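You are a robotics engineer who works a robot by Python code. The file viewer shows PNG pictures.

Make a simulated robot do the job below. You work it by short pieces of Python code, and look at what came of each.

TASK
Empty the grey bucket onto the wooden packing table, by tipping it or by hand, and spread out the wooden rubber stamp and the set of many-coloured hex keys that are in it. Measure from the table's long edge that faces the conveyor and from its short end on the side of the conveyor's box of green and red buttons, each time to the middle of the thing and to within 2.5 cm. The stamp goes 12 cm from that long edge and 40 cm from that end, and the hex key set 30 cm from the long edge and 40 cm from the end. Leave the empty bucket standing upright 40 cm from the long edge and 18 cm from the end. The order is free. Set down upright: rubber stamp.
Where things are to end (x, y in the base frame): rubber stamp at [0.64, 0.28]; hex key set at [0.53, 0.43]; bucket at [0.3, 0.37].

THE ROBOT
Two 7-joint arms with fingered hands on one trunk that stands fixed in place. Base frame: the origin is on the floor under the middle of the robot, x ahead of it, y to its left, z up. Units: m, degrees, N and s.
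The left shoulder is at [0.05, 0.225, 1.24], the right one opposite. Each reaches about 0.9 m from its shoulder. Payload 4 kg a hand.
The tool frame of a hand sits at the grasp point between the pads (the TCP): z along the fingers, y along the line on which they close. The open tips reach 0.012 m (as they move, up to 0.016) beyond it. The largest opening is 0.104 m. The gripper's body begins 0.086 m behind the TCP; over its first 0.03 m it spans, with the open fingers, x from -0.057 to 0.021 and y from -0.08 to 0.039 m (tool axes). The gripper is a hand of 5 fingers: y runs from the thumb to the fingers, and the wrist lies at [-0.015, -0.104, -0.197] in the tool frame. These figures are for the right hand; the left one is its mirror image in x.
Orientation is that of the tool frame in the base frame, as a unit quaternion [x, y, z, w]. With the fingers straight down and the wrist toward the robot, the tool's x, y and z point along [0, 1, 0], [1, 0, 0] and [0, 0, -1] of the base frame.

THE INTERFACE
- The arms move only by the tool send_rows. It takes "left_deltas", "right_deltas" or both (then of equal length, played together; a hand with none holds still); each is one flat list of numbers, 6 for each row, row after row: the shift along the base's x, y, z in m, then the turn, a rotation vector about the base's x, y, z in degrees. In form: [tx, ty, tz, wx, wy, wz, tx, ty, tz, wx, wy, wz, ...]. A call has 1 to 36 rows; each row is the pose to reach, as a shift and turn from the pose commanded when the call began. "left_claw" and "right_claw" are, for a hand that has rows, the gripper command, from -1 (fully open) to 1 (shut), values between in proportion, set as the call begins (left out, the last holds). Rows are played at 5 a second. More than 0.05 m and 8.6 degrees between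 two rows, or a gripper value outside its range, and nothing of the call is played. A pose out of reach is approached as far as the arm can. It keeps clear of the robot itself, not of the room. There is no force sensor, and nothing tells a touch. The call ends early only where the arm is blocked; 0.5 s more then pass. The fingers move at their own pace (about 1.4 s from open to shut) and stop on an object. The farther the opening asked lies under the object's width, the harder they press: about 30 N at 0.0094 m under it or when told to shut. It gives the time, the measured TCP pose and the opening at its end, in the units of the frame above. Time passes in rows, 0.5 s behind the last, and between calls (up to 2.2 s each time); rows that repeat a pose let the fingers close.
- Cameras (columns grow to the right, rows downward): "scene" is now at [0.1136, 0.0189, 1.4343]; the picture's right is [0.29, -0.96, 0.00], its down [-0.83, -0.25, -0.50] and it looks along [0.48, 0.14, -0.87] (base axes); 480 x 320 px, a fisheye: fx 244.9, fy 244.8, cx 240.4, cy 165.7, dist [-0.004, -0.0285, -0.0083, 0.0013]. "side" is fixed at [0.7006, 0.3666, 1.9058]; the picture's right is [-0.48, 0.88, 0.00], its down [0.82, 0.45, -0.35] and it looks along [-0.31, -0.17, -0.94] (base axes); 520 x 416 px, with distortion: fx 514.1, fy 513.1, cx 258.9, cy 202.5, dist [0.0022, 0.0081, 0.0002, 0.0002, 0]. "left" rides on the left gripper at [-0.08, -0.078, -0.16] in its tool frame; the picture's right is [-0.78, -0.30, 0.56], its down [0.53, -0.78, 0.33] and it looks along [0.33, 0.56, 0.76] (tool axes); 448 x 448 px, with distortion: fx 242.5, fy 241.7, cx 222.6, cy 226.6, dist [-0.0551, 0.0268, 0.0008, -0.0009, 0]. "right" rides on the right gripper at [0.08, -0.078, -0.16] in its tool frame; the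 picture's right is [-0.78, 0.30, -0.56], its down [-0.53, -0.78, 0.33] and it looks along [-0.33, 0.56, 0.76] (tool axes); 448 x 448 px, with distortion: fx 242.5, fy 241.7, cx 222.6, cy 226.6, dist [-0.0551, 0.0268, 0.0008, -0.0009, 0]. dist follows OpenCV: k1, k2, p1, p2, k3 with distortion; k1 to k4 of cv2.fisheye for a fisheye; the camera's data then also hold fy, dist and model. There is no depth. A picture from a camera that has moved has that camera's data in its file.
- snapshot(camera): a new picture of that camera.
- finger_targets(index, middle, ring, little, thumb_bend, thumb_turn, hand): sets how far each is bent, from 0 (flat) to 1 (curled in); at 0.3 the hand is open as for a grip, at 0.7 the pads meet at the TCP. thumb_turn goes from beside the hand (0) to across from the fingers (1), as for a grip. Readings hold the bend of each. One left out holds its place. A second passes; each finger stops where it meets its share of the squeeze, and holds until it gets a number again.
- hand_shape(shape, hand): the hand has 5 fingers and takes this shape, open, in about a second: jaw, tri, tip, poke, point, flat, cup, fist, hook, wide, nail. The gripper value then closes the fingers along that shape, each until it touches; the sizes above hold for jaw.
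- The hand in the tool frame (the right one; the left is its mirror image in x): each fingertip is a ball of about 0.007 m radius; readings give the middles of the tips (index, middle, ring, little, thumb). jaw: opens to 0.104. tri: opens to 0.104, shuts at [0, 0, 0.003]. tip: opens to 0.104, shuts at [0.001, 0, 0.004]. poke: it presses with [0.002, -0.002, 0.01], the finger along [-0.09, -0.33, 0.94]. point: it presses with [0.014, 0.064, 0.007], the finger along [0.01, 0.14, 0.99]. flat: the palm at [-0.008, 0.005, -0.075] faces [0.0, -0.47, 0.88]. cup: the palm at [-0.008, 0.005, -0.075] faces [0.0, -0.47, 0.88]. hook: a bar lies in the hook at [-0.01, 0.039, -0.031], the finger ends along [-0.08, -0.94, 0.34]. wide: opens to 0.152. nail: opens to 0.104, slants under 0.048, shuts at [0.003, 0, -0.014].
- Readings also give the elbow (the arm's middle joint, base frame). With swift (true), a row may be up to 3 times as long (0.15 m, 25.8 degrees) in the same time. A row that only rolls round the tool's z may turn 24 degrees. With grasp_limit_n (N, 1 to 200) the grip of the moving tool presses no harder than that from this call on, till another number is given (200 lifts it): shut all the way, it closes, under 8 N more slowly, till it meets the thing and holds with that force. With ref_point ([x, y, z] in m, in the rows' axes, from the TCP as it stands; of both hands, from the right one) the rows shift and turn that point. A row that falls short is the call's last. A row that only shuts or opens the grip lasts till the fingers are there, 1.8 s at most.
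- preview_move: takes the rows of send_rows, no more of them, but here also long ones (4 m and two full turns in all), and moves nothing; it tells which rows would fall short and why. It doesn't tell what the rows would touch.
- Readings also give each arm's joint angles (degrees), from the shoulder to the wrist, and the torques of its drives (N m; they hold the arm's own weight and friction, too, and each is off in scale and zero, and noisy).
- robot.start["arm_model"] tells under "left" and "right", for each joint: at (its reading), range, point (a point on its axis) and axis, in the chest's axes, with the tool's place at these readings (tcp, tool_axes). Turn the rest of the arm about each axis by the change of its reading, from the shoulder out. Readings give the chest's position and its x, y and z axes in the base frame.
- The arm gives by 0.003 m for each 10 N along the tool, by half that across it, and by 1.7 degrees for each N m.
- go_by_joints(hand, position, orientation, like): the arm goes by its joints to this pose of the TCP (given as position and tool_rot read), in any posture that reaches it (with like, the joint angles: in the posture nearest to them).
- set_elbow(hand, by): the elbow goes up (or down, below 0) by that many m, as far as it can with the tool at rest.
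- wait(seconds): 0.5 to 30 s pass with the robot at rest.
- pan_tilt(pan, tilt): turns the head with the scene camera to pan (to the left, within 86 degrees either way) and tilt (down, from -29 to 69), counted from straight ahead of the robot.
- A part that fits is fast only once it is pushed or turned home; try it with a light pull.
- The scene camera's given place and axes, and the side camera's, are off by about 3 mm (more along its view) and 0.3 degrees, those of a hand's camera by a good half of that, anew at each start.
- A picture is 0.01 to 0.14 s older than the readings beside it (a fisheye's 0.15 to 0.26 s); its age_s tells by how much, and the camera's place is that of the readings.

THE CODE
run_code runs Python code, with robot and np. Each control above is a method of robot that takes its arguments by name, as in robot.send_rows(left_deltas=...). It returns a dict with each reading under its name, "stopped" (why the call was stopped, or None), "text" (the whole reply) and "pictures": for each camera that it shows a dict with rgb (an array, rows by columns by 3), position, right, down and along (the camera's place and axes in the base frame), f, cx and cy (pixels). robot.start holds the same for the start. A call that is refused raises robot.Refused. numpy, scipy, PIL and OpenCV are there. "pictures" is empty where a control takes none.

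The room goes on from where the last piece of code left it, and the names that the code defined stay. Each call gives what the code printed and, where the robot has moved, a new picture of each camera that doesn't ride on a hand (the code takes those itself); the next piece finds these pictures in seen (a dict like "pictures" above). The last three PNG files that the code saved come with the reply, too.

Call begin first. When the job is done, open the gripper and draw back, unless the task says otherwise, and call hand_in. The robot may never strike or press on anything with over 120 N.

Request:
begin()

```text
The code runs in /workdir/runs/start0.
time: 0.0
left_position: [0.3946, 0.4267, 1.1805]
left_tool_rot: [0.524, 0.852, 0.0, 0.0]
left_gripper_width: 0.1037
left_shape: jaw
left_bend: [0.3, 0.3, 0.3, 0.3, 0.3, 0.97]
left_fingertips: [[-0.0061, 0.0585, 0.0029], [0.0109, 0.0592, 0.0032], [0.0279, 0.0592, -0.0002], [0.0428, 0.0571, -0.019], [0.0002, -0.0592, 0.002]]
left_joint angles: [44.9, 98.3, -20.0, 129.4, -101.8, 87.7, -119.4]
left_joint torques: [4.16, 8.5, 7.86, -2.25, -0.77, -0.45, 0.01]
left_elbow: [0.0324, 0.5729, 1.2871]
right_position: [0.5366, -0.0003, 1.1787]
right_tool_rot: [0.524, 0.852, 0.0, 0.0]
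right_gripper_width: 0.1034
right_shape: jaw
right_bend: [0.3, 0.3, 0.3, 0.3, 0.3, 0.97]
right_fingertips: [[0.006, 0.0578, 0.0029], [-0.0115, 0.0585, 0.0042], [-0.0285, 0.0594, -0.0002], [-0.0427, 0.0579, -0.0192], [0.0001, -0.0582, 0.0014]]
right_joint angles: [88.1, 24.2, -64.4, 103.4, 65.6, -90.2, 46.7]
right_joint torques: [18.88, -0.78, 7.18, 0.81, -0.68, 0.6, -0.13]
right_elbow: [0.3772, -0.3531, 1.2371]
chest position: [0.0003, 0.0003, 1.2398]
chest axes: [[1.0, 0.0, 0.0], [0.0, 1.0, 0.0], [0.0, 0.0, 1.0]]
head pan, tilt: [16.6, 60.2]
at 0 s; pictures: scene, side
```

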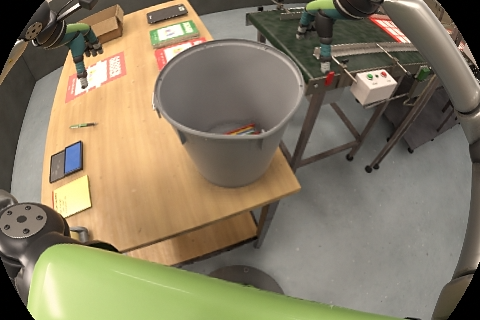

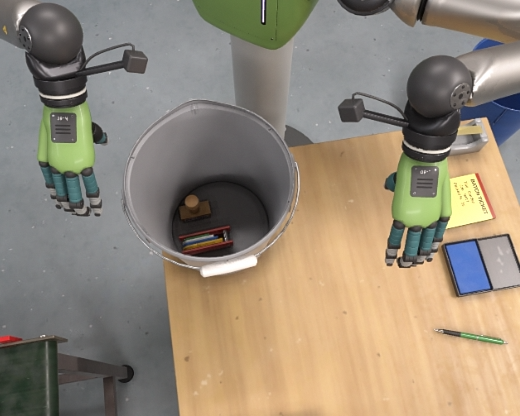

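```python
import numpy as np, cv2, json
from PIL import Image
from scipy.spatial.transform import Rotation as R
print({k:(v if k!='pictures' else None) for k,v in robot.start.items() if k not in('text',)})
P=robot.start['pictures']
for k,v in P.items(): print(k,{a:(b if a!='rgb' else b.shape) for a,b in v.items()})
def save(p,name,s=2,crop=None):
    im=p['rgb'] if isinstance(p,dict) else p
    if crop: im=im[crop[1]:crop[3],crop[0]:crop[2]]
    im=cv2.resize(im,None,fx=s,fy=s,interpolation=cv2.INTER_CUBIC)
    Image.fromarray(im).save(name)
save(P['side'],'side.png',2.5)
save(P['scene'],'scene.png',3)
l=robot.snapshot(camera='left'); r=robot.snapshot(camera='right')
print(l.keys())
save(np.hstack([l['pictures']['left']['rgb'],r['pictures']['right']['rgb']]),'hands.png',1.6)
```

```text
{'stopped': None, 'time': 0.0, 'left_position': [0.3946, 0.4267, 1.1805], 'left_tool_rot': [0.524, 0.852, 0.0, 0.0], 'left_gripper_width': 0.1037, 'left_shape': 'jaw', 'left_bend': [0.3, 0.3, 0.3, 0.3, 0.3, 0.97], 'left_fingertips': [[-0.0061, 0.0585, 0.0029], [0.0109, 0.0592, 0.0032], [0.0279, 0.0592, -0.0002], [0.0428, 0.0571, -0.019], [0.0002, -0.0592, 0.002]], 'left_joint angles': [44.9, 98.3, -20.0, 129.4, -101.8, 87.7, -119.4], 'left_joint torques': [4.16, 8.5, 7.86, -2.25, -0.77, -0.45, 0.01], 'left_elbow': [0.0324, 0.5729, 1.2871], 'right_position': [0.5366, -0.0003, 1.1787], 'right_tool_rot': [0.524, 0.852, 0.0, 0.0], 'right_gripper_width': 0.1034, 'right_shape': 'jaw', 'right_bend': [0.3, 0.3, 0.3, 0.3, 0.3, 0.97], 'right_fingertips': [[0.006, 0.0578, 0.0029], [-0.0115, 0.0585, 0.0042], [-0.0285, 0.0594, -0.0002], [-0.0427, 0.0579, -0.0192], [0.0001, -0.0582, 0.0014]], 'right_joint angles': [88.1, 24.2, -64.4, 103.4, 65.6, -90.2, 46.7], 'right_joint torques': [18.88, -0.78, 7.18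, 0.81, -0.68, 0.6, -0.13], 'right_elbow': [0.3772, -0.3531, 1.2371], 'chest position': [0.0003, 0.0003, 1.2398], 'chest axes': [[1.0, 0.0, 0.0], [0.0, 1.0, 0.0], [0.0, 0.0, 1.0]], 'head pan, tilt': [16.6, 60.2], 'pictures': None, 'arm_model': {'left': {'at': [44.92, 98.25, -19.98, 129.41, -101.78, 87.68, -119.39], 'range': [[-66.0, 170.0], [-23.0, 147.0], [-147.0, 147.0], [2.0, 144.0], [-164.0, 164.0], [-115.0, 115.0], [-172.0, 172.0]], 'point': [[0.05, 0.155, 0.0], [0.05, 0.225, 0.0], [0.0394, 0.3289, 0.0107], [0.0326, 0.5724, 0.0441], [0.1231, 0.5259, 0.0788], [0.2943, 0.3934, 0.1379], [0.3239, 0.4083, 0.0939]], 'axis': [[0.0, -1.0, 0.0], [0.7081, 0.0, 0.7061], [0.1014, -0.9896, -0.1017], [0.4148, 0.1349, -0.8998], [-0.763, 0.5904, -0.2632], [0.4007, 0.7514, 0.5242], [-0.5377, -0.2704, 0.7986]], 'slides': [False, False, False, False, False, False, False], 'tcp': [0.3944, 0.4269, -0.0594], 'tool_axes': [[-0.4497, 0.8932, -0.0004], [0.8932, 0.4497, 0.0001], [0.0002, -0.0003, -1.0]]}, 'right': {'at': [88.12, 24.16, -64.4, 103.4, 65.56, -90.18, 46.71], 'range': [[-66.0, 170.0], [-23.0, 147.0], [-147.0, 147.0], [2.0, 144.0], [-164.0, 164.0], [-115.0, 115.0], [-172.0, 172.0]], 'point': [[0.05, -0.155, 0.0], [0.05, -0.225, 0.0], [0.1458, -0.268, -0.0031], [0.3769, -0.3518, -0.0021], [0.4134, -0.2614, 0.0431], [0.4496, -0.0605, 0.1363], [0.4791, -0.0456, 0.0924]], 'axis': [[0.0, -1.0, 0.0], [-0.0329, 0.0, -0.9995], [0.9119, -0.4092, -0.03], [-0.1471, -0.3943, 0.9071], [0.1613, 0.8953, 0.4153], [0.8275, -0.352, 0.4374], [0.5373, 0.2704, -0.7989]], 'slides': [False, False, False, False, False, False, False], 'tcp': [0.5361, -0.0001, -0.061], 'tool_axes': [[-0.4488, 0.8936, 0.0006], [0.8936, 0.4488, -0.0004], [-0.0007, 0.0004, -1.0]]}}}
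scene {'position': array([0.1136, 0.0189, 1.4343]), 'right': array([ 0.286 , -0.9582,  0.    ]), 'down': array([-0.8319, -0.2483, -0.4964]), 'along': array([ 0.4756,  0.142 , -0.8681]), 'f': 244.9, 'cx': 240.4, 'cy': 165.7, 'fy': 244.8, 'dist': array([-0.004 , -0.0285, -0.0083,  0.0013]), 'model': 'fisheye', 'age_s': 0.23, 'rgb': (320, 480, 3)}
right {'position': array([0.4303, 0.0371, 1.3397]), 'right': array([ 0.6129, -0.5618,  0.5557]), 'down': array([-0.456 , -0.8257, -0.332 ]), 'along': array([ 0.6453, -0.0499, -0.7623]), 'f': 242.5, 'cx': 222.6, 'cy': 226.6, 'fy': 241.7, 'dist': array([-0.0551,  0.0268,  0.0008, -0.0009,  0.    ]), 'model': 'radial', 'age_s': 0.05, 'rgb': (448, 448, 3)}
left {'position': array([0.3613, 0.3221, 1.3415]), 'right': array([ 0.0856, -0.8264, -0.5565]), 'down': array([-0.9348,  0.1267, -0.3318]), 'along': array([ 0.3447,  0.5487, -0.7617]), 'f': 242.5, 'cx': 222.6, 'cy': 226.6, 'fy': 241.7, 'dist': array([-0.0551,  0.0268,  0.0008, -0.0009,  0.    ]), 'model': 'radial', 'age_s': 0.051, 'rgb': (448, 448, 3)}
side {'position': array([0.7006, 0.3666, 1.9058]), 'right': array([-0.4769,  0.879 ,  0.    ]), 'down': array([ 0.8228,  0.4464, -0.3516]), 'along': array([-0.3091, -0.1677, -0.9361]), 'f': 514.1, 'cx': 258.9, 'cy': 202.5, 'fy': 513.1, 'dist': array([0.0022, 0.0081, 0.0002, 0.0002, 0.    ]), 'model': 'radial', 'age_s': 0.043, 'rgb': (416, 520, 3)}
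dict_keys(['stopped', 'text', 'taken', 'pictures'])
at 0 s; pictures: side.png, scene.png, hands.png
```

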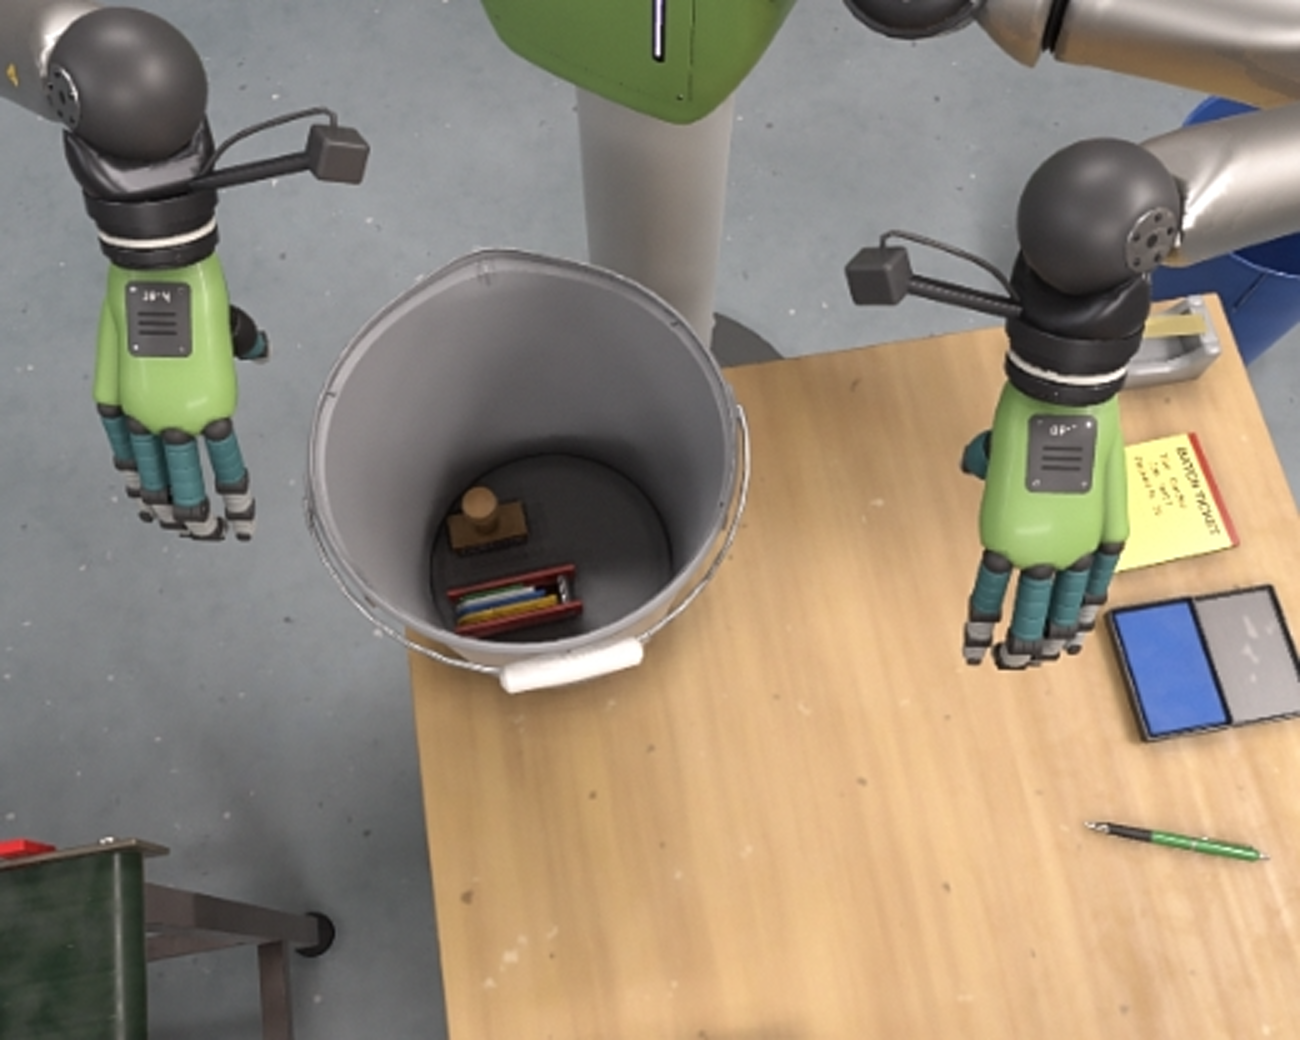

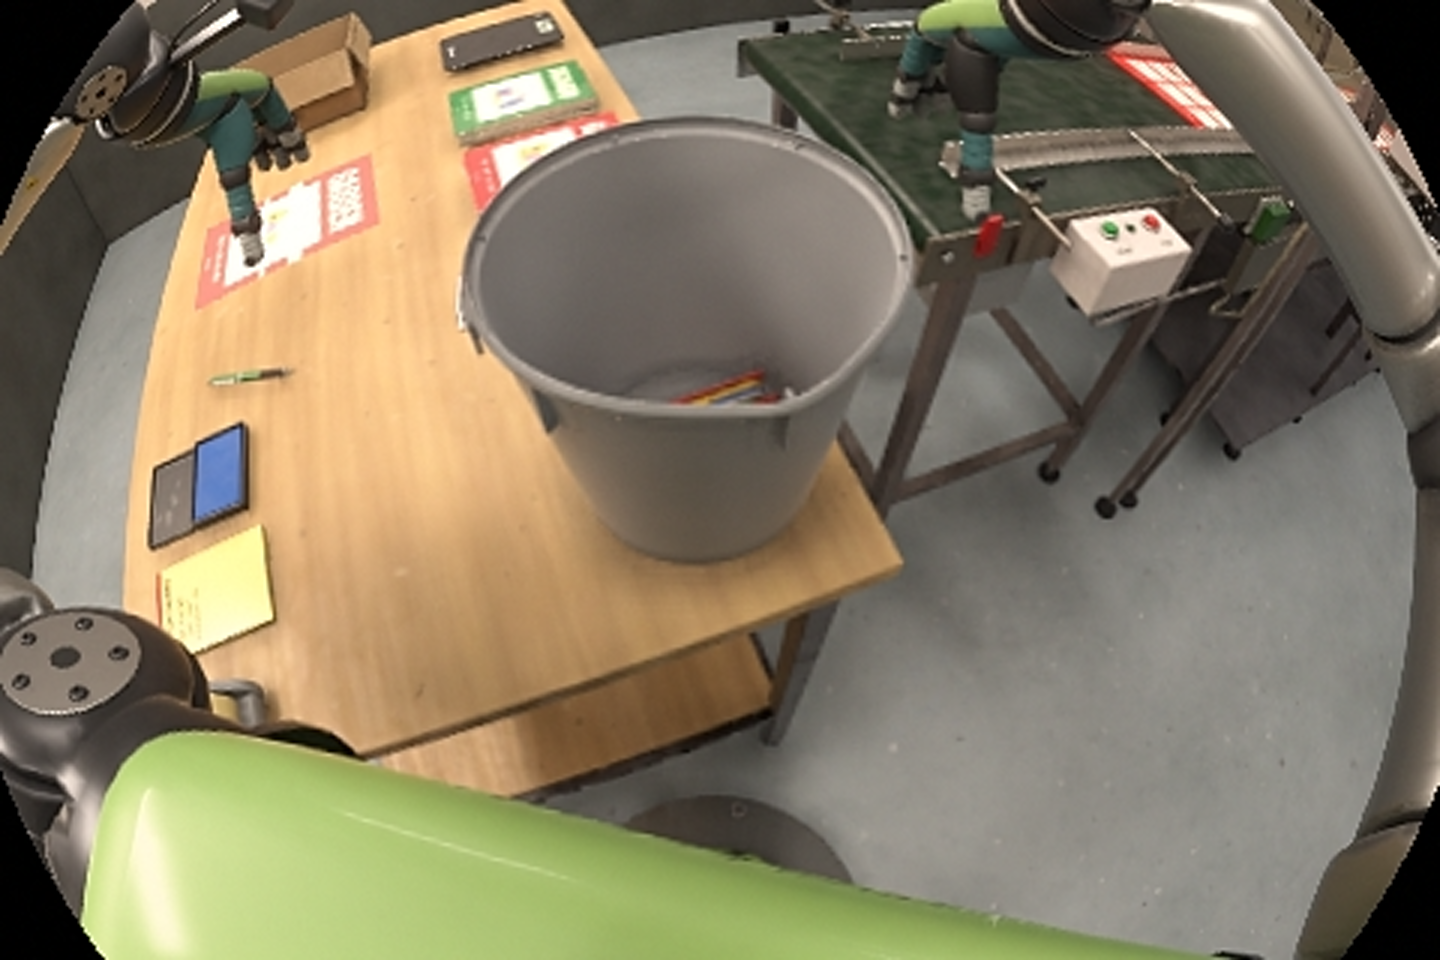

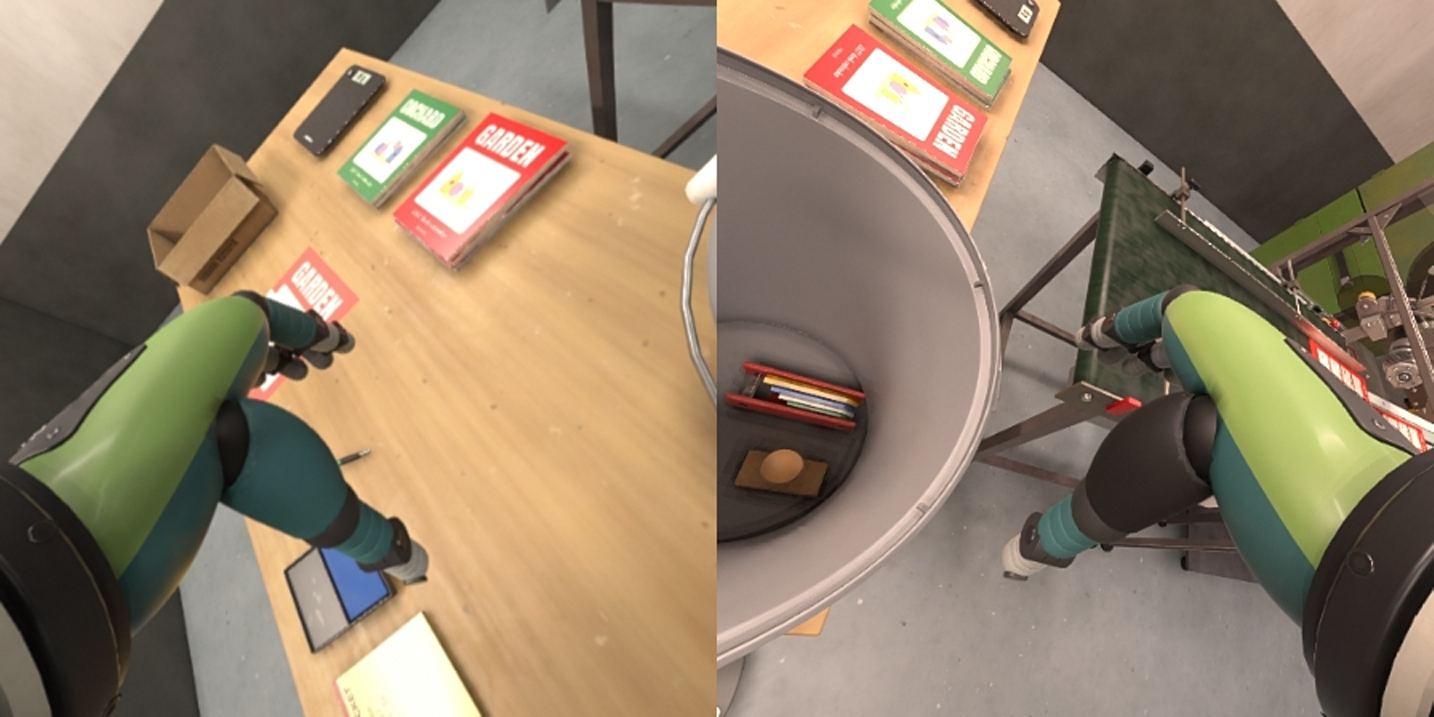

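```python
def ray(p,u,v):
    K=np.array([[p['f'],0,p['cx']],[0,p.get('fy',p['f']),p['cy']],[0,0,1]])
    pt=np.array([[[u,v]]],float)
    if p.get('model')=='fisheye': x=cv2.fisheye.undistortPoints(pt,K,np.array(p['dist'],float))[0,0]
    else: x=cv2.undistortPoints(pt,K,np.array(p['dist'],float))[0,0]
    d=p['right']*x[0]+p['down']*x[1]+p['along']
    return np.array(p['position']),d/np.linalg.norm(d)
def proj(p,X):
    X=np.atleast_2d(np.array(X,float))
    K=np.array([[p['f'],0,p['cx']],[0,p.get('fy',p['f']),p['cy']],[0,0,1]])
    M=np.array([p['right'],p['down'],p['along']])
    C=(X-p['position'])@M.T
    if p.get('model')=='fisheye': o=cv2.fisheye.projectPoints(C.reshape(-1,1,3),np.zeros(3),np.zeros(3),K,np.array(p['dist'],float))[0]
    else: o=cv2.projectPoints(C.reshape(-1,1,3),np.zeros(3),np.zeros(3),K,np.array(p['dist'],float))[0]
    return o.reshape(-1,2)
def onz(p,u,v,z):
    o,d=ray(p,u,v); return o+d*(z-o[2])/d[2]
def tri(obs):
    A=np.zeros((3,3));b=np.zeros(3);rs=[]
    for p,u,v in obs:
        o,d=ray(p,u,v);M=np.eye(3)-np.outer(d,d);A+=M;b+=M@o;rs.append((o,M))
    X=np.linalg.solve(A,b)
    return X,[round(float(np.linalg.norm(M@(X-o))),4) for o,M in rs]
np.set_printoptions(precision=4,suppress=True)
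S0=P['side'];C0=P['scene'];L0=l['pictures']['left'];R0=r['pictures']['right']
def s_(u,v,k=2.5): return (u+.5)/k-.5,(v+.5)/k-.5
def h_(u,v): return s_(u if u<717 else u-716.8,v,1.6)
print('pen tip',tri([(S0,*s_(1087,825)),(C0,*s_(293,371,3)),(L0,*h_(370,451))]))
print('pad corner',tri([(S0,*s_(1143,742)),(C0,*s_(243,422,3))]))
print('pad corner2',tri([(S0,*s_(1109,607)),(C0,*s_(249,507,3)),(L0,*h_(396,594))]))
print('table corner',tri([(C0,*s_(903,564,3)),(R0,*h_(820,634))]))
print('knob',tri([(S0,*s_(479,503)),(R0,*h_(782,466))]))
save(S0,'a.png',8,(160,170,280,270)); save(R0,'b.png',8,(0,190,120,340))
```

```text
pen tip (array([0.4324, 0.6099, 0.8902]), [0.003, 0.0019, 0.0011])
pad corner (array([0.3526, 0.6236, 0.8977]), [0.0041, 0.0041])
pad corner2 (array([0.2659, 0.5576, 0.8927]), [0.0025, 0.0025, 0.0021])
table corner (array([ 0.3994, -0.0539,  0.8797]), [0.0014, 0.0014])
knob (array([0.4475, 0.0814, 0.9638]), [0.0028, 0.0028])
at 0 s; pictures: a.png, b.png
```

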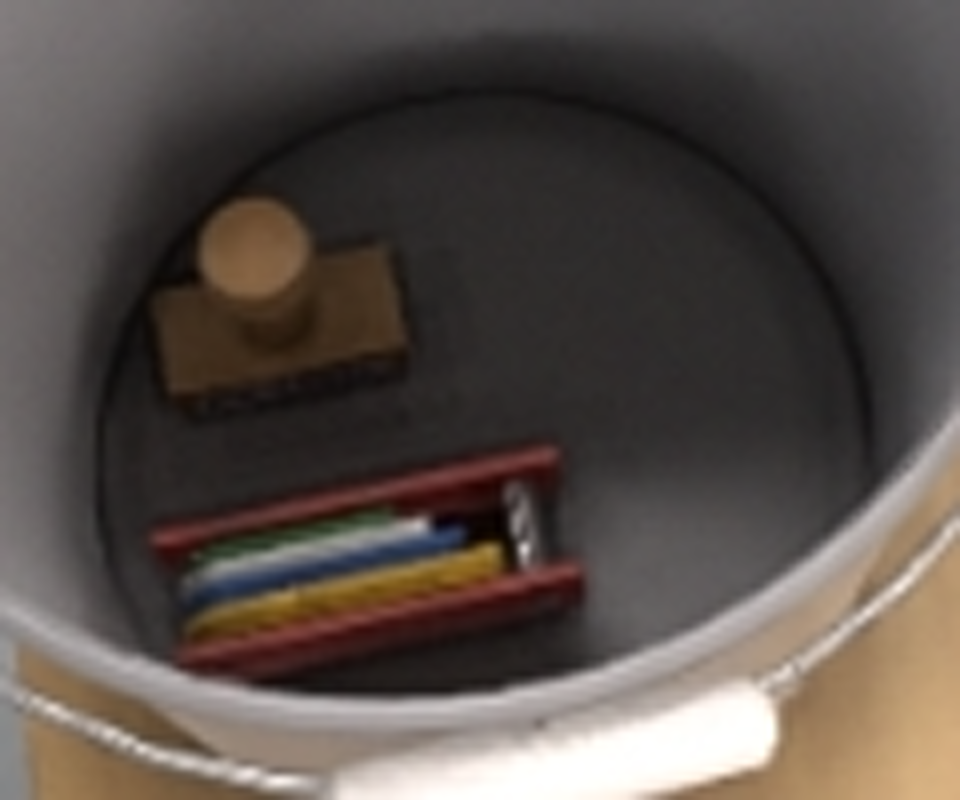

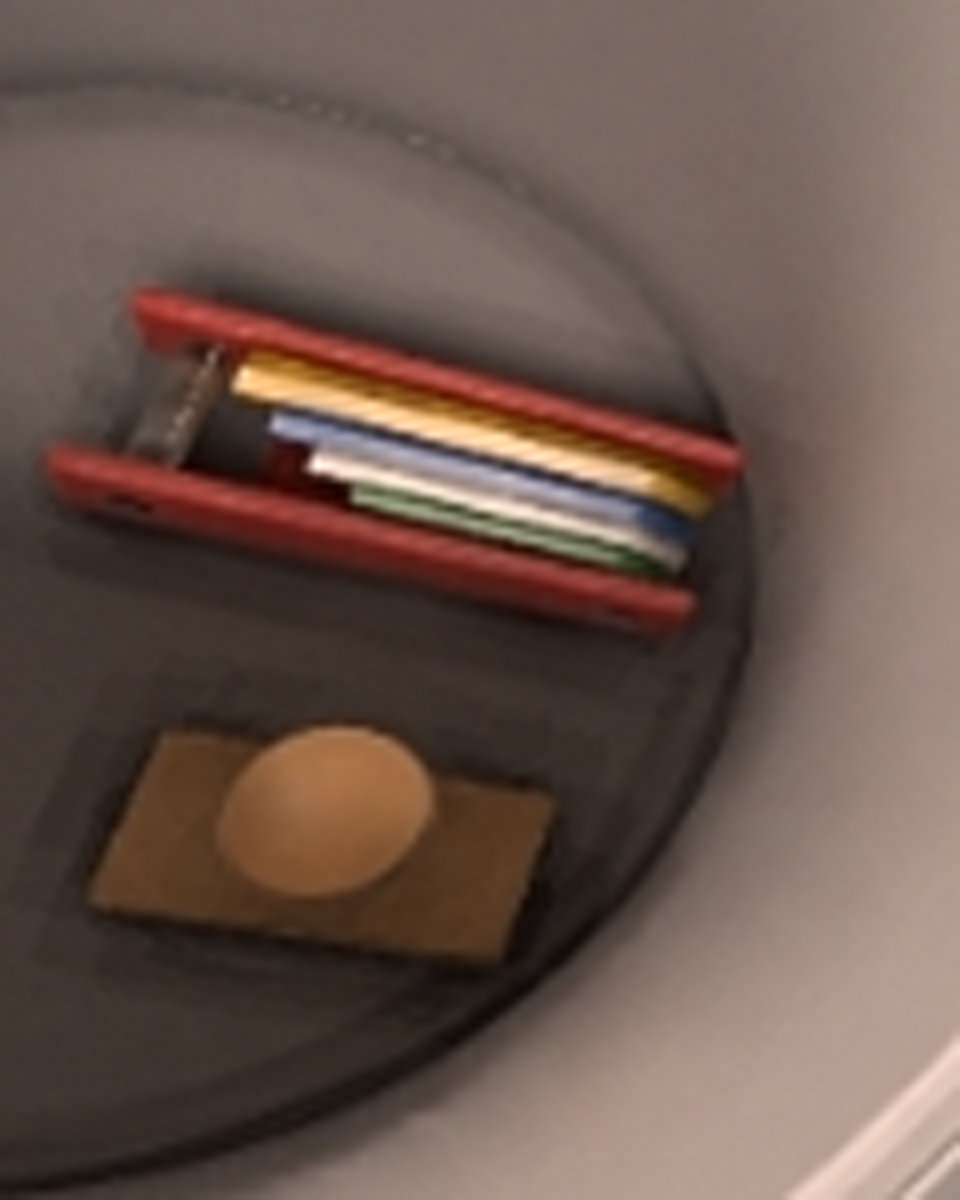

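```python
def a_(u,v): return 160+(u+.5)/8-.5,170+(v+.5)/8-.5
def b_(u,v): return (u+.5)/8-.5,190+(v+.5)/8-.5
for n,a,b in [('hex1',(560,452),(47,457)),('hex2',(582,572),(134,295)),('hex3',(178,660),(742,455)),('hex4',(153,541),(697,598)),
  ('st1',(388,243),(88,903)),('st2',(410,349),(162,732)),('st3',(172,396),(555,797)),('st4',(150,292),(505,962)),('knob',(256,250),(326,811))]:
    print(n,tri([(S0,*a_(*a)),(R0,*b_(*b))]))
from scipy.optimize import least_squares
def fitcircle(obs,x0):
    def f(x):
        return [np.linalg.norm(onz(p,u,v,x[2])[:2]-x[:2])-x[3] for p,u,v in obs]
    s=least_squares(f,x0); return s.x,np.round(s.fun,4)
rim=[(S0,*s_(*q)) for q in [(312,470),(322,420),(375,330),(600,272),(680,322),(738,440),(720,520),(660,600),(560,645),(420,632),(335,545)]]
rim+=[(C0,*s_(*q,3)) for q in [(690,117),(600,135),(520,180),(467,265),(490,345),(560,393),(885,320),(912,250),(860,165),(780,127)]]
rim+=[(R0,*h_(*q)) for q in [(720,50),(820,102),(920,185),(985,275),(1000,345),(975,450),(925,520),(840,590)]]
print(fitcircle(rim,[.47,.11,1.15,.14]))
fl=[(S0,*a_(*q)) for q in [(100,450),(125,330),(220,200),(350,120),(500,92),(650,125),(780,220),(860,380),(872,470),(115,570)]]
fl+=[(R0,*b_(*q)) for q in [(0,85),(150,80),(400,135),(600,260),(720,420),(755,570),(700,780),(560,950),(350,1095),(100,1180)]]
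print(fitcircle(fl,[.47,.11,.89,.1]))
for z in (.88,.885):
  print([onz(S0,*s_(*q),z) for q in [(410,660),(448,1035),(725,368),(1215,294),(1295,480)]])
  print([onz(C0,*s_(*q,3),z) for q in [(903,564),(838,440),(640,115),(365,755),(600,672)]])
```

```text
hex1 (array([0.4463, 0.1635, 0.921 ]), [0.0021, 0.0021])
hex2 (array([0.4702, 0.184 , 0.9202]), [0.0028, 0.0028])
hex3 (array([0.5378, 0.1075, 0.9187]), [0.0026, 0.0026])
hex4 (array([0.5152, 0.0868, 0.9218]), [0.0025, 0.0025])
st1 (array([0.4162, 0.0948, 0.9135]), [0.0021, 0.0021])
st2 (array([0.4375, 0.1143, 0.9111]), [0.0027, 0.0027])
st3 (array([0.4782, 0.0687, 0.9138]), [0.0029, 0.0029])
st4 (array([0.4569, 0.0485, 0.9133]), [0.0025, 0.0025])
knob (array([0.4472, 0.0817, 0.964 ]), [0.0027, 0.0027])
(array([0.448 , 0.141 , 1.1442, 0.1365]), array([ 0.0019, -0.0015, -0.0031, -0.0012, -0.0032, -0.0005, -0.0026,
       -0.0014, -0.0009,  0.003 ,  0.0003,  0.0029, -0.0012, -0.0025,
        0.001 ,  0.0043,  0.0053, -0.0017,  0.0017,  0.0033,  0.0037,
        0.0037, -0.0004, -0.0067, -0.0018, -0.0003, -0.0002, -0.0007,
       -0.0012]))
(array([0.4482, 0.1406, 0.9018, 0.0972]), array([ 0.0027,  0.0025,  0.0005, -0.0007, -0.0009, -0.0016, -0.0017,
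       -0.0008,  0.0013,  0.0035,  0.0032,  0.0023, -0.001 , -0.0035,
       -0.0027, -0.0016, -0.0016, -0.002 ,  0.0001,  0.0021]))
[array([0.5719, 0.0758, 0.88  ]), array([0.7988, 0.2519, 0.88  ]), array([0.213 , 0.1799, 0.88  ]), array([-0.0658,  0.5367,  0.88  ]), array([0.0752, 0.6591, 0.88  ])]
[array([ 0.3995, -0.0553,  0.88  ]), array([0.5068, 0.0251, 0.88  ]), array([0.9951, 0.4061, 0.88  ]), array([0.1042, 0.3186, 0.88  ]), array([0.239 , 0.1565, 0.88  ])]
[array([0.5726, 0.0772, 0.885 ]), array([0.7983, 0.2525, 0.885 ]), array([0.2154, 0.1808, 0.885 ]), array([-0.0621,  0.5359,  0.885 ]), array([0.0783, 0.6576, 0.885 ])]
[array([ 0.3969, -0.0546,  0.885 ]), array([0.5033, 0.025 , 0.885 ]), array([0.9872, 0.4026, 0.885 ]), array([0.1043, 0.3159, 0.885 ]), array([0.2379, 0.1553, 0.885 ])]
at 0 s; pictures: none, as the robot has not moved
```

```python
AM=robot.start['arm_model']; CH=np.array([0.0003,0.0003,1.2398])
def fk(h,q):
    m=AM[h]; Rm=np.eye(3); t=np.zeros(3); pts=[];axs=[]
    for i in range(7):
        p=np.array(m['point'][i]); a=np.array(m['axis'][i]); a=a/np.linalg.norm(a)
        pts.append(Rm@p+t+CH); axs.append(Rm@a)
        Ri=R.from_rotvec(a*np.radians(q[i]-m['at'][i])).as_matrix()
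        t=t+Rm@(p-Ri@p); Rm=Rm@Ri
    return Rm@np.array(m['tcp'])+t+CH, Rm@np.array(m['tool_axes']).T, np.array(pts), np.array(axs)
def seg(a,b,r0,r1,n):
    return [list(np.array(a)*(1-s)+np.array(b)*s)+[r0*(1-s)+r1*s] for s in np.linspace(0,1,n)]
def handspheres(h,w=0.104):
    S=[];k=(0.104-w)/0.104
    for xb,xt,dz in [(0.012,0.006,0),(-0.008,-0.011,0),(-0.028,-0.028,-0.003),(-0.046,-0.043,-0.018)]:
        mcp=(xb,0.028,-0.075+dz*.4);pip=((xb+xt)/2,0.06-0.016*k,-0.045+0.008*k+dz*.6);tip=(xt,w/2+0.007,0.003+dz)
        S+=seg(mcp,pip,0.012,0.01,3)+seg(pip,tip,0.01,0.008,4)[1:]
    S+=seg((0.003,-0.03,-0.1),(0.002,-0.052+0.02*k,-0.05),0.021,0.012,4)+seg((0.002,-0.052+0.02*k,-0.05),(0,-w/2-0.007,0.002),0.012,0.008,4)[1:]
    for x in (0.003,-0.017,-0.038): S+=seg((x,0.015,-0.085),(x*0.6-0.006,-0.04,-0.12),0.019,0.022,4)
    W=np.array([-0.015,-0.104,-0.197]);ax=np.array([0,0.6,0.8])
    S+=seg(W,W+ax*0.075,0.044,0.037,4)
    cam=np.array([0.08,-0.078,-0.16])-0.014*np.array([-0.33,0.56,0.76])
    S+=[list(cam)+[0.022]]+seg(cam,W+ax*0.04,0.01,0.01,5)
    S=np.array(S)
    if h=='left': S[:,0]*=-1
    return S
def armspheres(h,q,w=0.104):
    p,Rm,pts,axs=fk(h,q);S=handspheres(h,w).copy();S[:,:3]=S[:,:3]@Rm.T+p
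    return np.vstack([S,seg(pts[5],pts[4],0.04,0.045,10),seg(pts[4],pts[3],0.047,0.055,4)])
def overlay(p,S,s=2,col=(255,0,0),im=None):
    if im is None: im=cv2.resize(p['rgb'],None,fx=s,fy=s,interpolation=cv2.INTER_CUBIC)
    for x in S:
        if (x[:3]-p['position'])@p['along']<0.03: continue
        c=proj(p,x[:3])[0]; rr=p['f']*x[3]/np.linalg.norm(x[:3]-p['position'])
        if abs(c).max()<3000: cv2.circle(im,(int((c[0]+.5)*s),int((c[1]+.5)*s)),max(1,int(rr*s)),col,1)
    return im
SS=np.vstack([armspheres(h,robot.start[h+'_joint angles']) for h in('left','right')])
Image.fromarray(overlay(S0,SS,2.5)).save('a.png');Image.fromarray(overlay(C0,SS,3)).save('b.png')
Image.fromarray(overlay(R0,SS,2)).save('c.png')
```

```text
at 0 s; pictures: a.png, b.png, c.png
```

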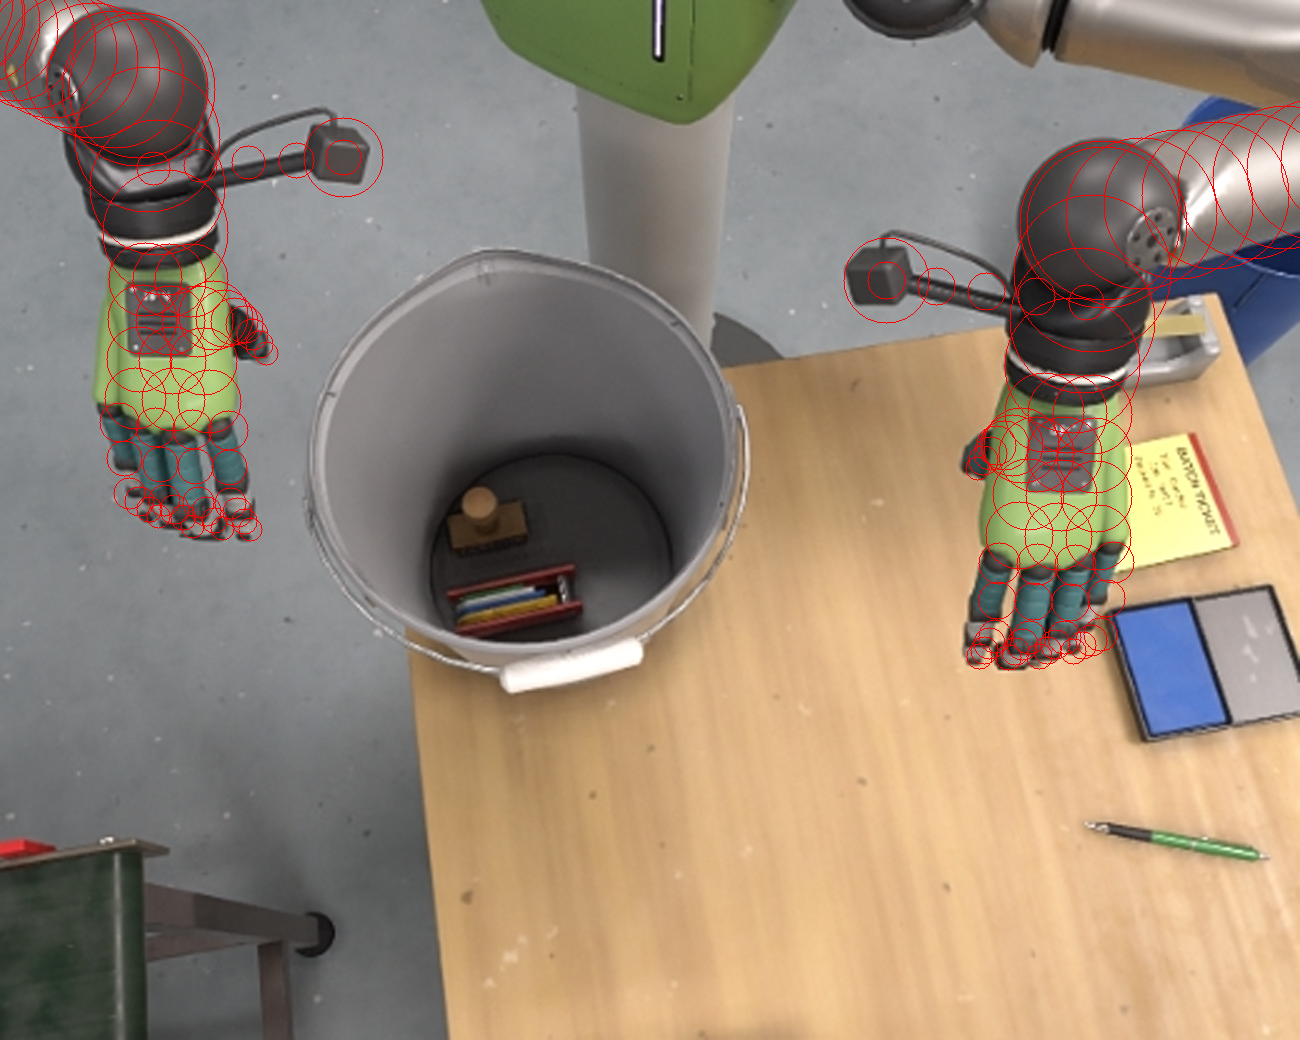

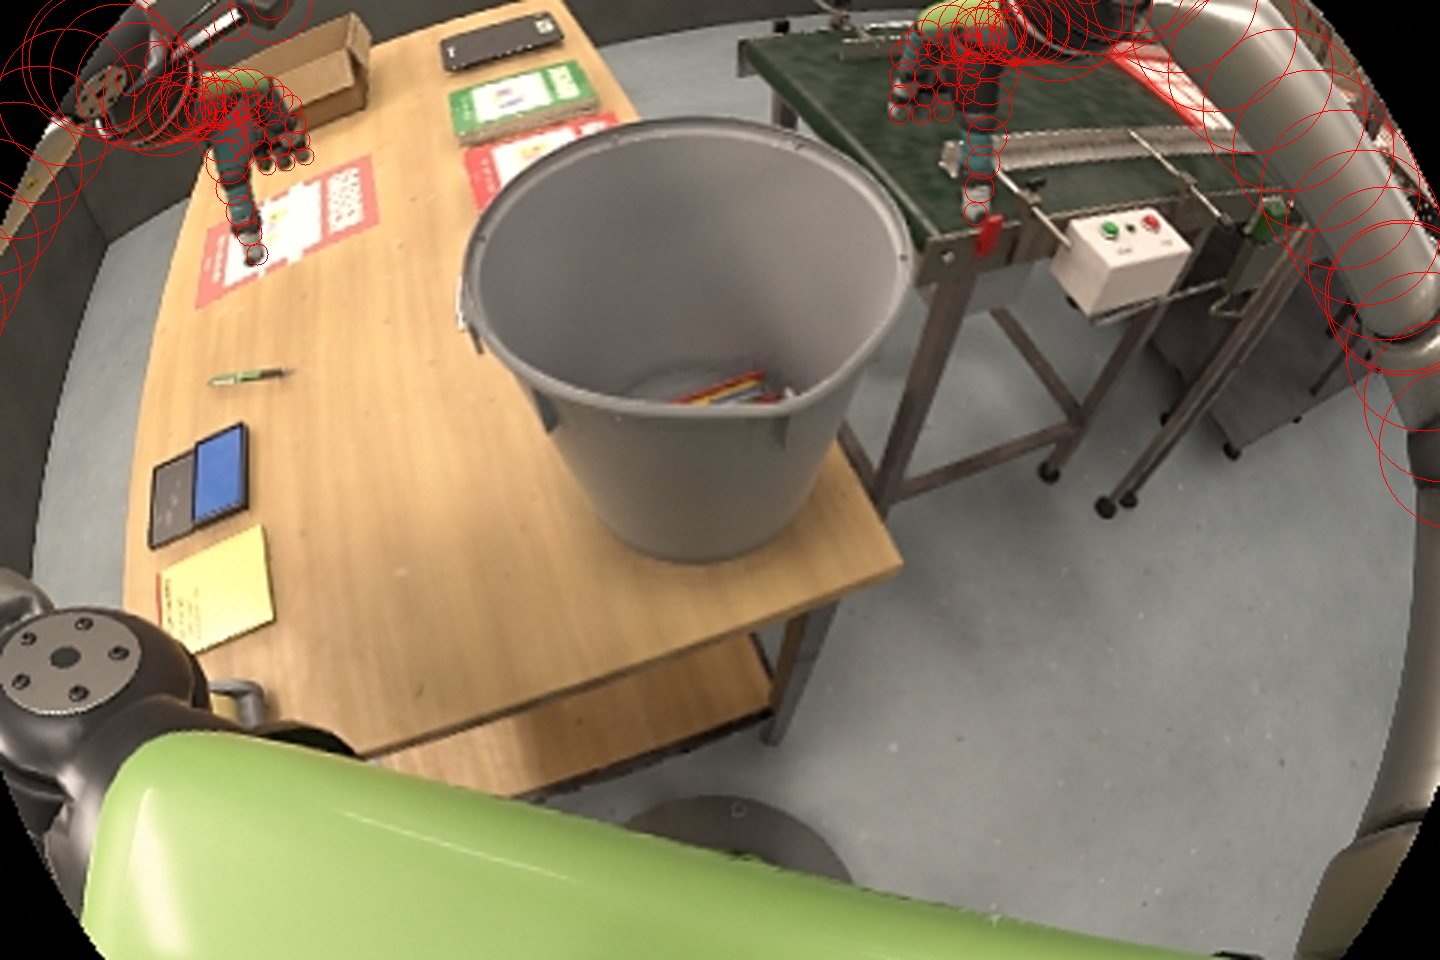

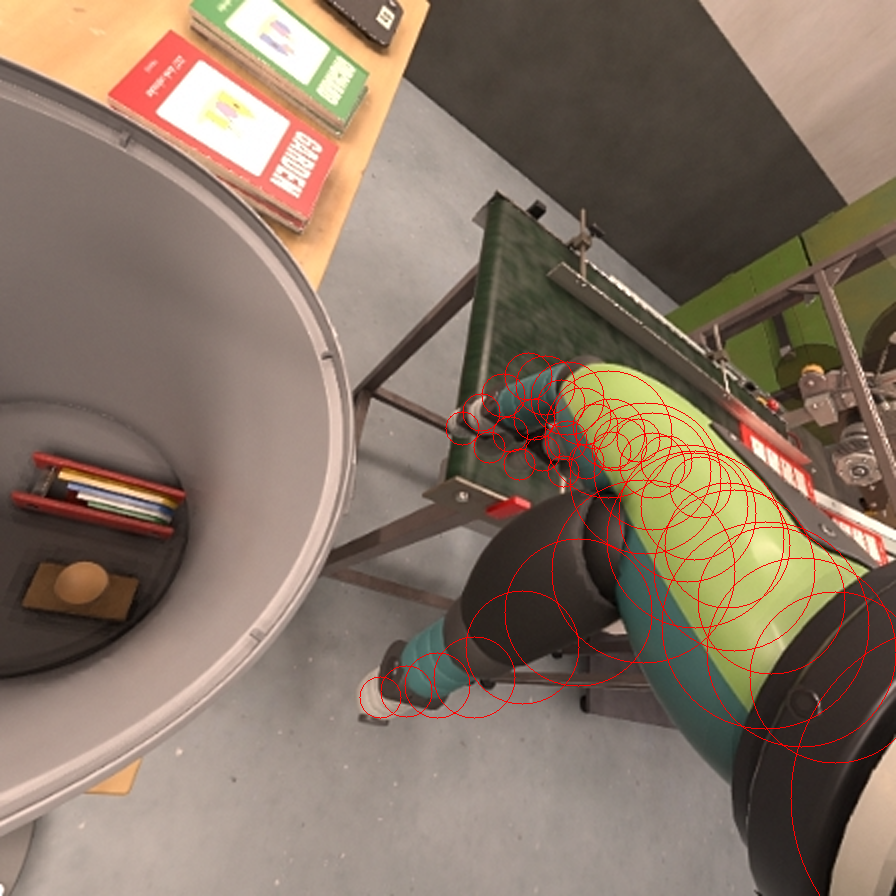

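```python
BC=np.array([0.448,0.141]); ZR=1.146; ZF=0.89
def bclear(S,bc=None):
    bc=BC if bc is None else bc
    rr=np.linalg.norm(S[:,:2]-bc,axis=1); z=S[:,2]
    a=np.array([0.095,ZF]);b=np.array([0.128,ZR]);d=b-a
    Pq=np.c_[rr,z];t=np.clip(((Pq-a)@d)/(d@d),0,1);dist=np.linalg.norm(Pq-(a+t[:,None]*d),axis=1)
    dist=np.minimum(dist,np.linalg.norm(Pq-[0.138,ZR],axis=1))
    out=(z<ZR)&(rr>0.095+(z-ZF)*0.033/0.256)
    return np.where(out,-dist,dist)-S[:,3]
def ori(yaw,tilt=0,roll=0):
    # tool y azimuth = yaw; tilt>0 brings the wrist over the TCP
    R0_=np.array([[0,1,0],[1,0,0],[0,0,-1]],float).T
    return R.from_euler('z',yaw,degrees=True).as_matrix()@R.from_euler('y',tilt,degrees=True).as_matrix()@R.from_euler('x',roll,degrees=True).as_matrix()@R0_
print(ori(0,20)@np.array([-0.015,-0.104,-0.197]))
def ik(h,p,Rm,q0,ez=None,margin=4):
    rg=np.array(AM[h]['range']);lo=rg[:,0]+margin;hi=rg[:,1]-margin
    def f(q):
        pp,RR,pts,_=fk(h,q)
        e=list((pp-p)*100)+list(R.from_matrix(RR@Rm.T).as_rotvec()*30)
        if ez is not None: e.append((pts[3][2]-ez)*3)
        return np.r_[e,(q-q0)*1e-4]
    s=least_squares(f,np.clip(q0,lo+.01,hi-.01),bounds=(lo,hi),max_nfev=60)
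    return s.x,np.linalg.norm(s.fun[:6])
import time;t0=time.time()
KN=np.array([0.4472,0.0817,0.962]); HX=np.array([0.4924,0.1355,0.905])
for h in('left','right'):
    S=handspheres(h,0.05);res=[]
    for yaw in range(-180,180,15):
        best=None
        for tilt in (0,10,20,30):
            for roll in (-20,-10,0,10,20):
                Rm=ori(yaw,tilt,roll);T=S.copy();T[:,:3]=S[:,:3]@Rm.T+KN
                c=bclear(T).min()
                if best is None or c>best[0]: best=(round(c,3),yaw,tilt,roll)
        res.append(best)
    print(h,res)
    for yaw in (41.7,41.7-180):
      for sh in (0,0.015):
        print(h,yaw,sh)
        for tilt in (0,10,15,20):
            o=[]
            for roll in (-15,-10,-5,0,5,10,15):
                Rm=ori(yaw,tilt,roll);T=S.copy();T[:,:3]=S[:,:3]@Rm.T+HX+sh*np.array([-.665,.747,0]);o.append(bclear(T).min())
            print(tilt,np.round(o,3))
```

```text
[-0.0304 -0.015   0.2207]
left [(np.float64(-0.003), -180, 10, 20), (np.float64(-0.008), -165, 0, 20), (np.float64(-0.009), -150, 0, 20), (np.float64(-0.012), -135, 0, 20), (np.float64(-0.015), -120, 0, 20), (np.float64(-0.018), -105, 0, 10), (np.float64(-0.015), -90, 0, 10), (np.float64(-0.012), -75, 0, 0), (np.float64(-0.008), -60, 0, -10), (np.float64(-0.001), -45, 0, -20), (np.float64(0.002), -30, 0, -20), (np.float64(0.009), -15, 10, -20), (np.float64(0.015), 0, 20, -20), (np.float64(0.024), 15, 30, -20), (np.float64(0.02), 30, 30, -20), (np.float64(0.015), 45, 30, -20), (np.float64(0.012), 60, 30, -10), (np.float64(0.011), 75, 30, -10), (np.float64(0.01), 90, 30, -10), (np.float64(0.011), 105, 30, 0), (np.float64(0.013), 120, 30, 0), (np.float64(0.013), 135, 30, 10), (np.float64(0.008), 150, 30, 20), (np.float64(0.001), 165, 20, 20)]
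left 41.7 0
0 [-0.004 -0.006 -0.02  -0.034 -0.048 -0.062 -0.075]
10 [-0.002 -0.004 -0.007 -0.022 -0.038 -0.053 -0.067]
15 [-0.005 -0.007 -0.008 -0.02  -0.035 -0.05  -0.064]
20 [-0.008 -0.009 -0.01  -0.019 -0.034 -0.049 -0.063]
left 41.7 0.015
0 [-0.011 -0.003 -0.007 -0.021 -0.035 -0.048 -0.061]
10 [-0.004 -0.003 -0.002 -0.008 -0.023 -0.038 -0.052]
15 [-0.007 -0.006 -0.005 -0.005 -0.02  -0.035 -0.05 ]
20 [-0.009 -0.009 -0.009 -0.008 -0.019 -0.034 -0.048]
left -138.3 0
0 [-0.089 -0.079 -0.071 -0.064 -0.059 -0.056 -0.055]
10 [-0.061 -0.049 -0.038 -0.029 -0.022 -0.022 -0.033]
15 [-0.049 -0.035 -0.023 -0.012 -0.004 -0.011 -0.024]
20 [-0.038 -0.023 -0.009  0.004  0.008 -0.001 -0.015]
left -138.3 0.015
0 [-0.081 -0.072 -0.065 -0.059 -0.056 -0.055 -0.064]
10 [-0.051 -0.04  -0.031 -0.023 -0.02  -0.032 -0.044]
15 [-0.038 -0.025 -0.014 -0.005 -0.009 -0.022 -0.035]
20 [-0.025 -0.011  0.002  0.012  0.001 -0.013 -0.027]
right [(np.float64(0.014), -180, 20, 20), (np.float64(0.008), -165, 10, 20), (np.float64(0.003), -150, 0, 20), (np.float64(-0.001), -135, 0, 20), (np.float64(-0.008), -120, 0, 10), (np.float64(-0.012), -105, 0, 0), (np.float64(-0.015), -90, 0, -10), (np.float64(-0.018), -75, 0, -10), (np.float64(-0.014), -60, 0, -20), (np.float64(-0.012), -45, 0, -20), (np.float64(-0.008), -30, 0, -20), (np.float64(-0.008), -15, 0, -20), (np.float64(-0.002), 0, 10, -20), (np.float64(0.002), 15, 20, -20), (np.float64(0.007), 30, 30, -20), (np.float64(0.015), 45, 30, -10), (np.float64(0.012), 60, 30, 0), (np.float64(0.011), 75, 30, 0), (np.float64(0.01), 90, 30, 10), (np.float64(0.011), 105, 30, 10), (np.float64(0.013), 120, 30, 10), (np.float64(0.016), 135, 30, 20), (np.float64(0.02), 150, 30, 20), (np.float64(0.023), 165, 20, 20)]
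right 41.7 0
0 [-0.015 -0.012 -0.015 -0.019 -0.023 -0.034 -0.047]
10 [-0.017 -0.02  -0.023 -0.026 -0.029 -0.032 -0.034]
15 [-0.021 -0.024 -0.027 -0.03  -0.032 -0.034 -0.037]
20 [-0.025 -0.028 -0.03  -0.032 -0.035 -0.037 -0.039]
right 41.7 0.015
0 [-0.028 -0.015 -0.006 -0.009 -0.012 -0.023 -0.035]
10 [-0.016 -0.012 -0.014 -0.017 -0.02  -0.022 -0.024]
15 [-0.014 -0.016 -0.018 -0.021 -0.023 -0.025 -0.027]
20 [-0.018 -0.02  -0.022 -0.024 -0.025 -0.027 -0.029]
right -138.3 0
0 [-0.103 -0.091 -0.08  -0.068 -0.057 -0.057 -0.06 ]
10 [-0.087 -0.074 -0.06  -0.047 -0.033 -0.02  -0.026]
15 [-0.08  -0.066 -0.052 -0.037 -0.023 -0.009 -0.008]
20 [-0.074 -0.06  -0.045 -0.03  -0.014  0.001  0.009]
right -138.3 0.015
0 [-0.091 -0.08  -0.069 -0.058 -0.056 -0.059 -0.064]
10 [-0.074 -0.061 -0.048 -0.035 -0.022 -0.024 -0.031]
15 [-0.067 -0.053 -0.039 -0.025 -0.011 -0.006 -0.015]
20 [-0.061 -0.046 -0.031 -0.016 -0.001  0.011  0.001]
at 0 s; pictures: none, as the robot has not moved
```

```python
def show(o,h=None):
    for hh in ([h] if h else ['left','right']):
        print(hh,'pos',o[hh+'_position'],'w',o[hh+'_gripper_width'],'q',o[hh+'_joint angles'],'elbow',o[hh+'_elbow'])
    if o['stopped']: print('STOPPED',o['stopped'])
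def snap(c): return robot.snapshot(camera=c)['pictures'][c]
o=robot.send_rows(left_deltas=[0]*6,left_claw=0.0)
print(o['text'])
A=snap('left');A2=snap('side')
o=robot.hand_shape(shape='tri',hand='left')
o=robot.send_rows(left_deltas=[0]*6,left_claw=0.0)
print(o['left_fingertips'],o['left_bend'],o['left_gripper_width'])
B=snap('left');B2=snap('side')
SS=armspheres('left',o['left_joint angles'],0.052)
Image.fromarray(np.hstack([overlay(A,SS[:31],2),overlay(B,SS[:0],2)])).save('a.png')
save(np.hstack([A2['rgb'][100:300,330:500],B2['rgb'][100:300,330:500]]),'b.png',4)
```

```text
time: 1.5
left_position: [0.3946, 0.4267, 1.1805]
left_tool_rot: [0.524, 0.852, 0.0, 0.0]
left_gripper_width: 0.0513
left_shape: jaw
left_bend: [0.5, 0.5, 0.5, 0.5, 0.5, 1.0]
left_fingertips: [[-0.0059, 0.0333, 0.0036], [0.0105, 0.0332, 0.0034], [0.0266, 0.033, -0.0006], [0.0433, 0.0364, -0.0114], [-0.0001, -0.0334, 0.0033]]
left_joint angles: [44.9, 98.3, -20.0, 129.4, -101.8, 87.7, -119.4]
left_joint torques: [4.22, 8.47, 7.94, -2.35, -0.75, -0.42, 0.02]
left_elbow: [0.0324, 0.5729, 1.2871]
right_position: [0.5366, -0.0003, 1.1787]
right_tool_rot: [0.524, 0.852, 0.0, 0.0]
right_gripper_width: 0.1034
right_shape: jaw
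right_bend: [0.3, 0.3, 0.3, 0.3, 0.3, 0.97]
right_fingertips: [[0.006, 0.0578, 0.0029], [-0.0115, 0.0585, 0.0042], [-0.0285, 0.0594, -0.0002], [-0.0427, 0.0579, -0.0192], [0.0001, -0.0582, 0.0014]]
right_joint angles: [88.1, 24.2, -64.4, 103.4, 65.6, -90.2, 46.7]
right_joint torques: [18.23, -0.31, 7.1, 1.1, -0.71, 0.57, -0.15]
right_elbow: [0.3772, -0.3531, 1.2371]
left joints allow a turn about the tool's z of: [40.0, -20.0]
chest position: [0.0003, 0.0003, 1.2398]
chest axes: [[1.0, 0.0, 0.0], [0.0, 1.0, 0.0], [0.0, 0.0, 1.0]]
head pan, tilt: [16.6, 60.2]
[[-0.0095, 0.0327, 0.004], [0.0092, 0.0327, 0.0045], [0.0249, -0.007, -0.0547], [0.0362, -0.0078, -0.0619], [-0.0002, -0.0329, 0.0024]] [0.49, 0.5, 0.95, 0.96, 0.51, 1.0] 0.0509
at 4 s; pictures: scene, side, a.png, b.png
```

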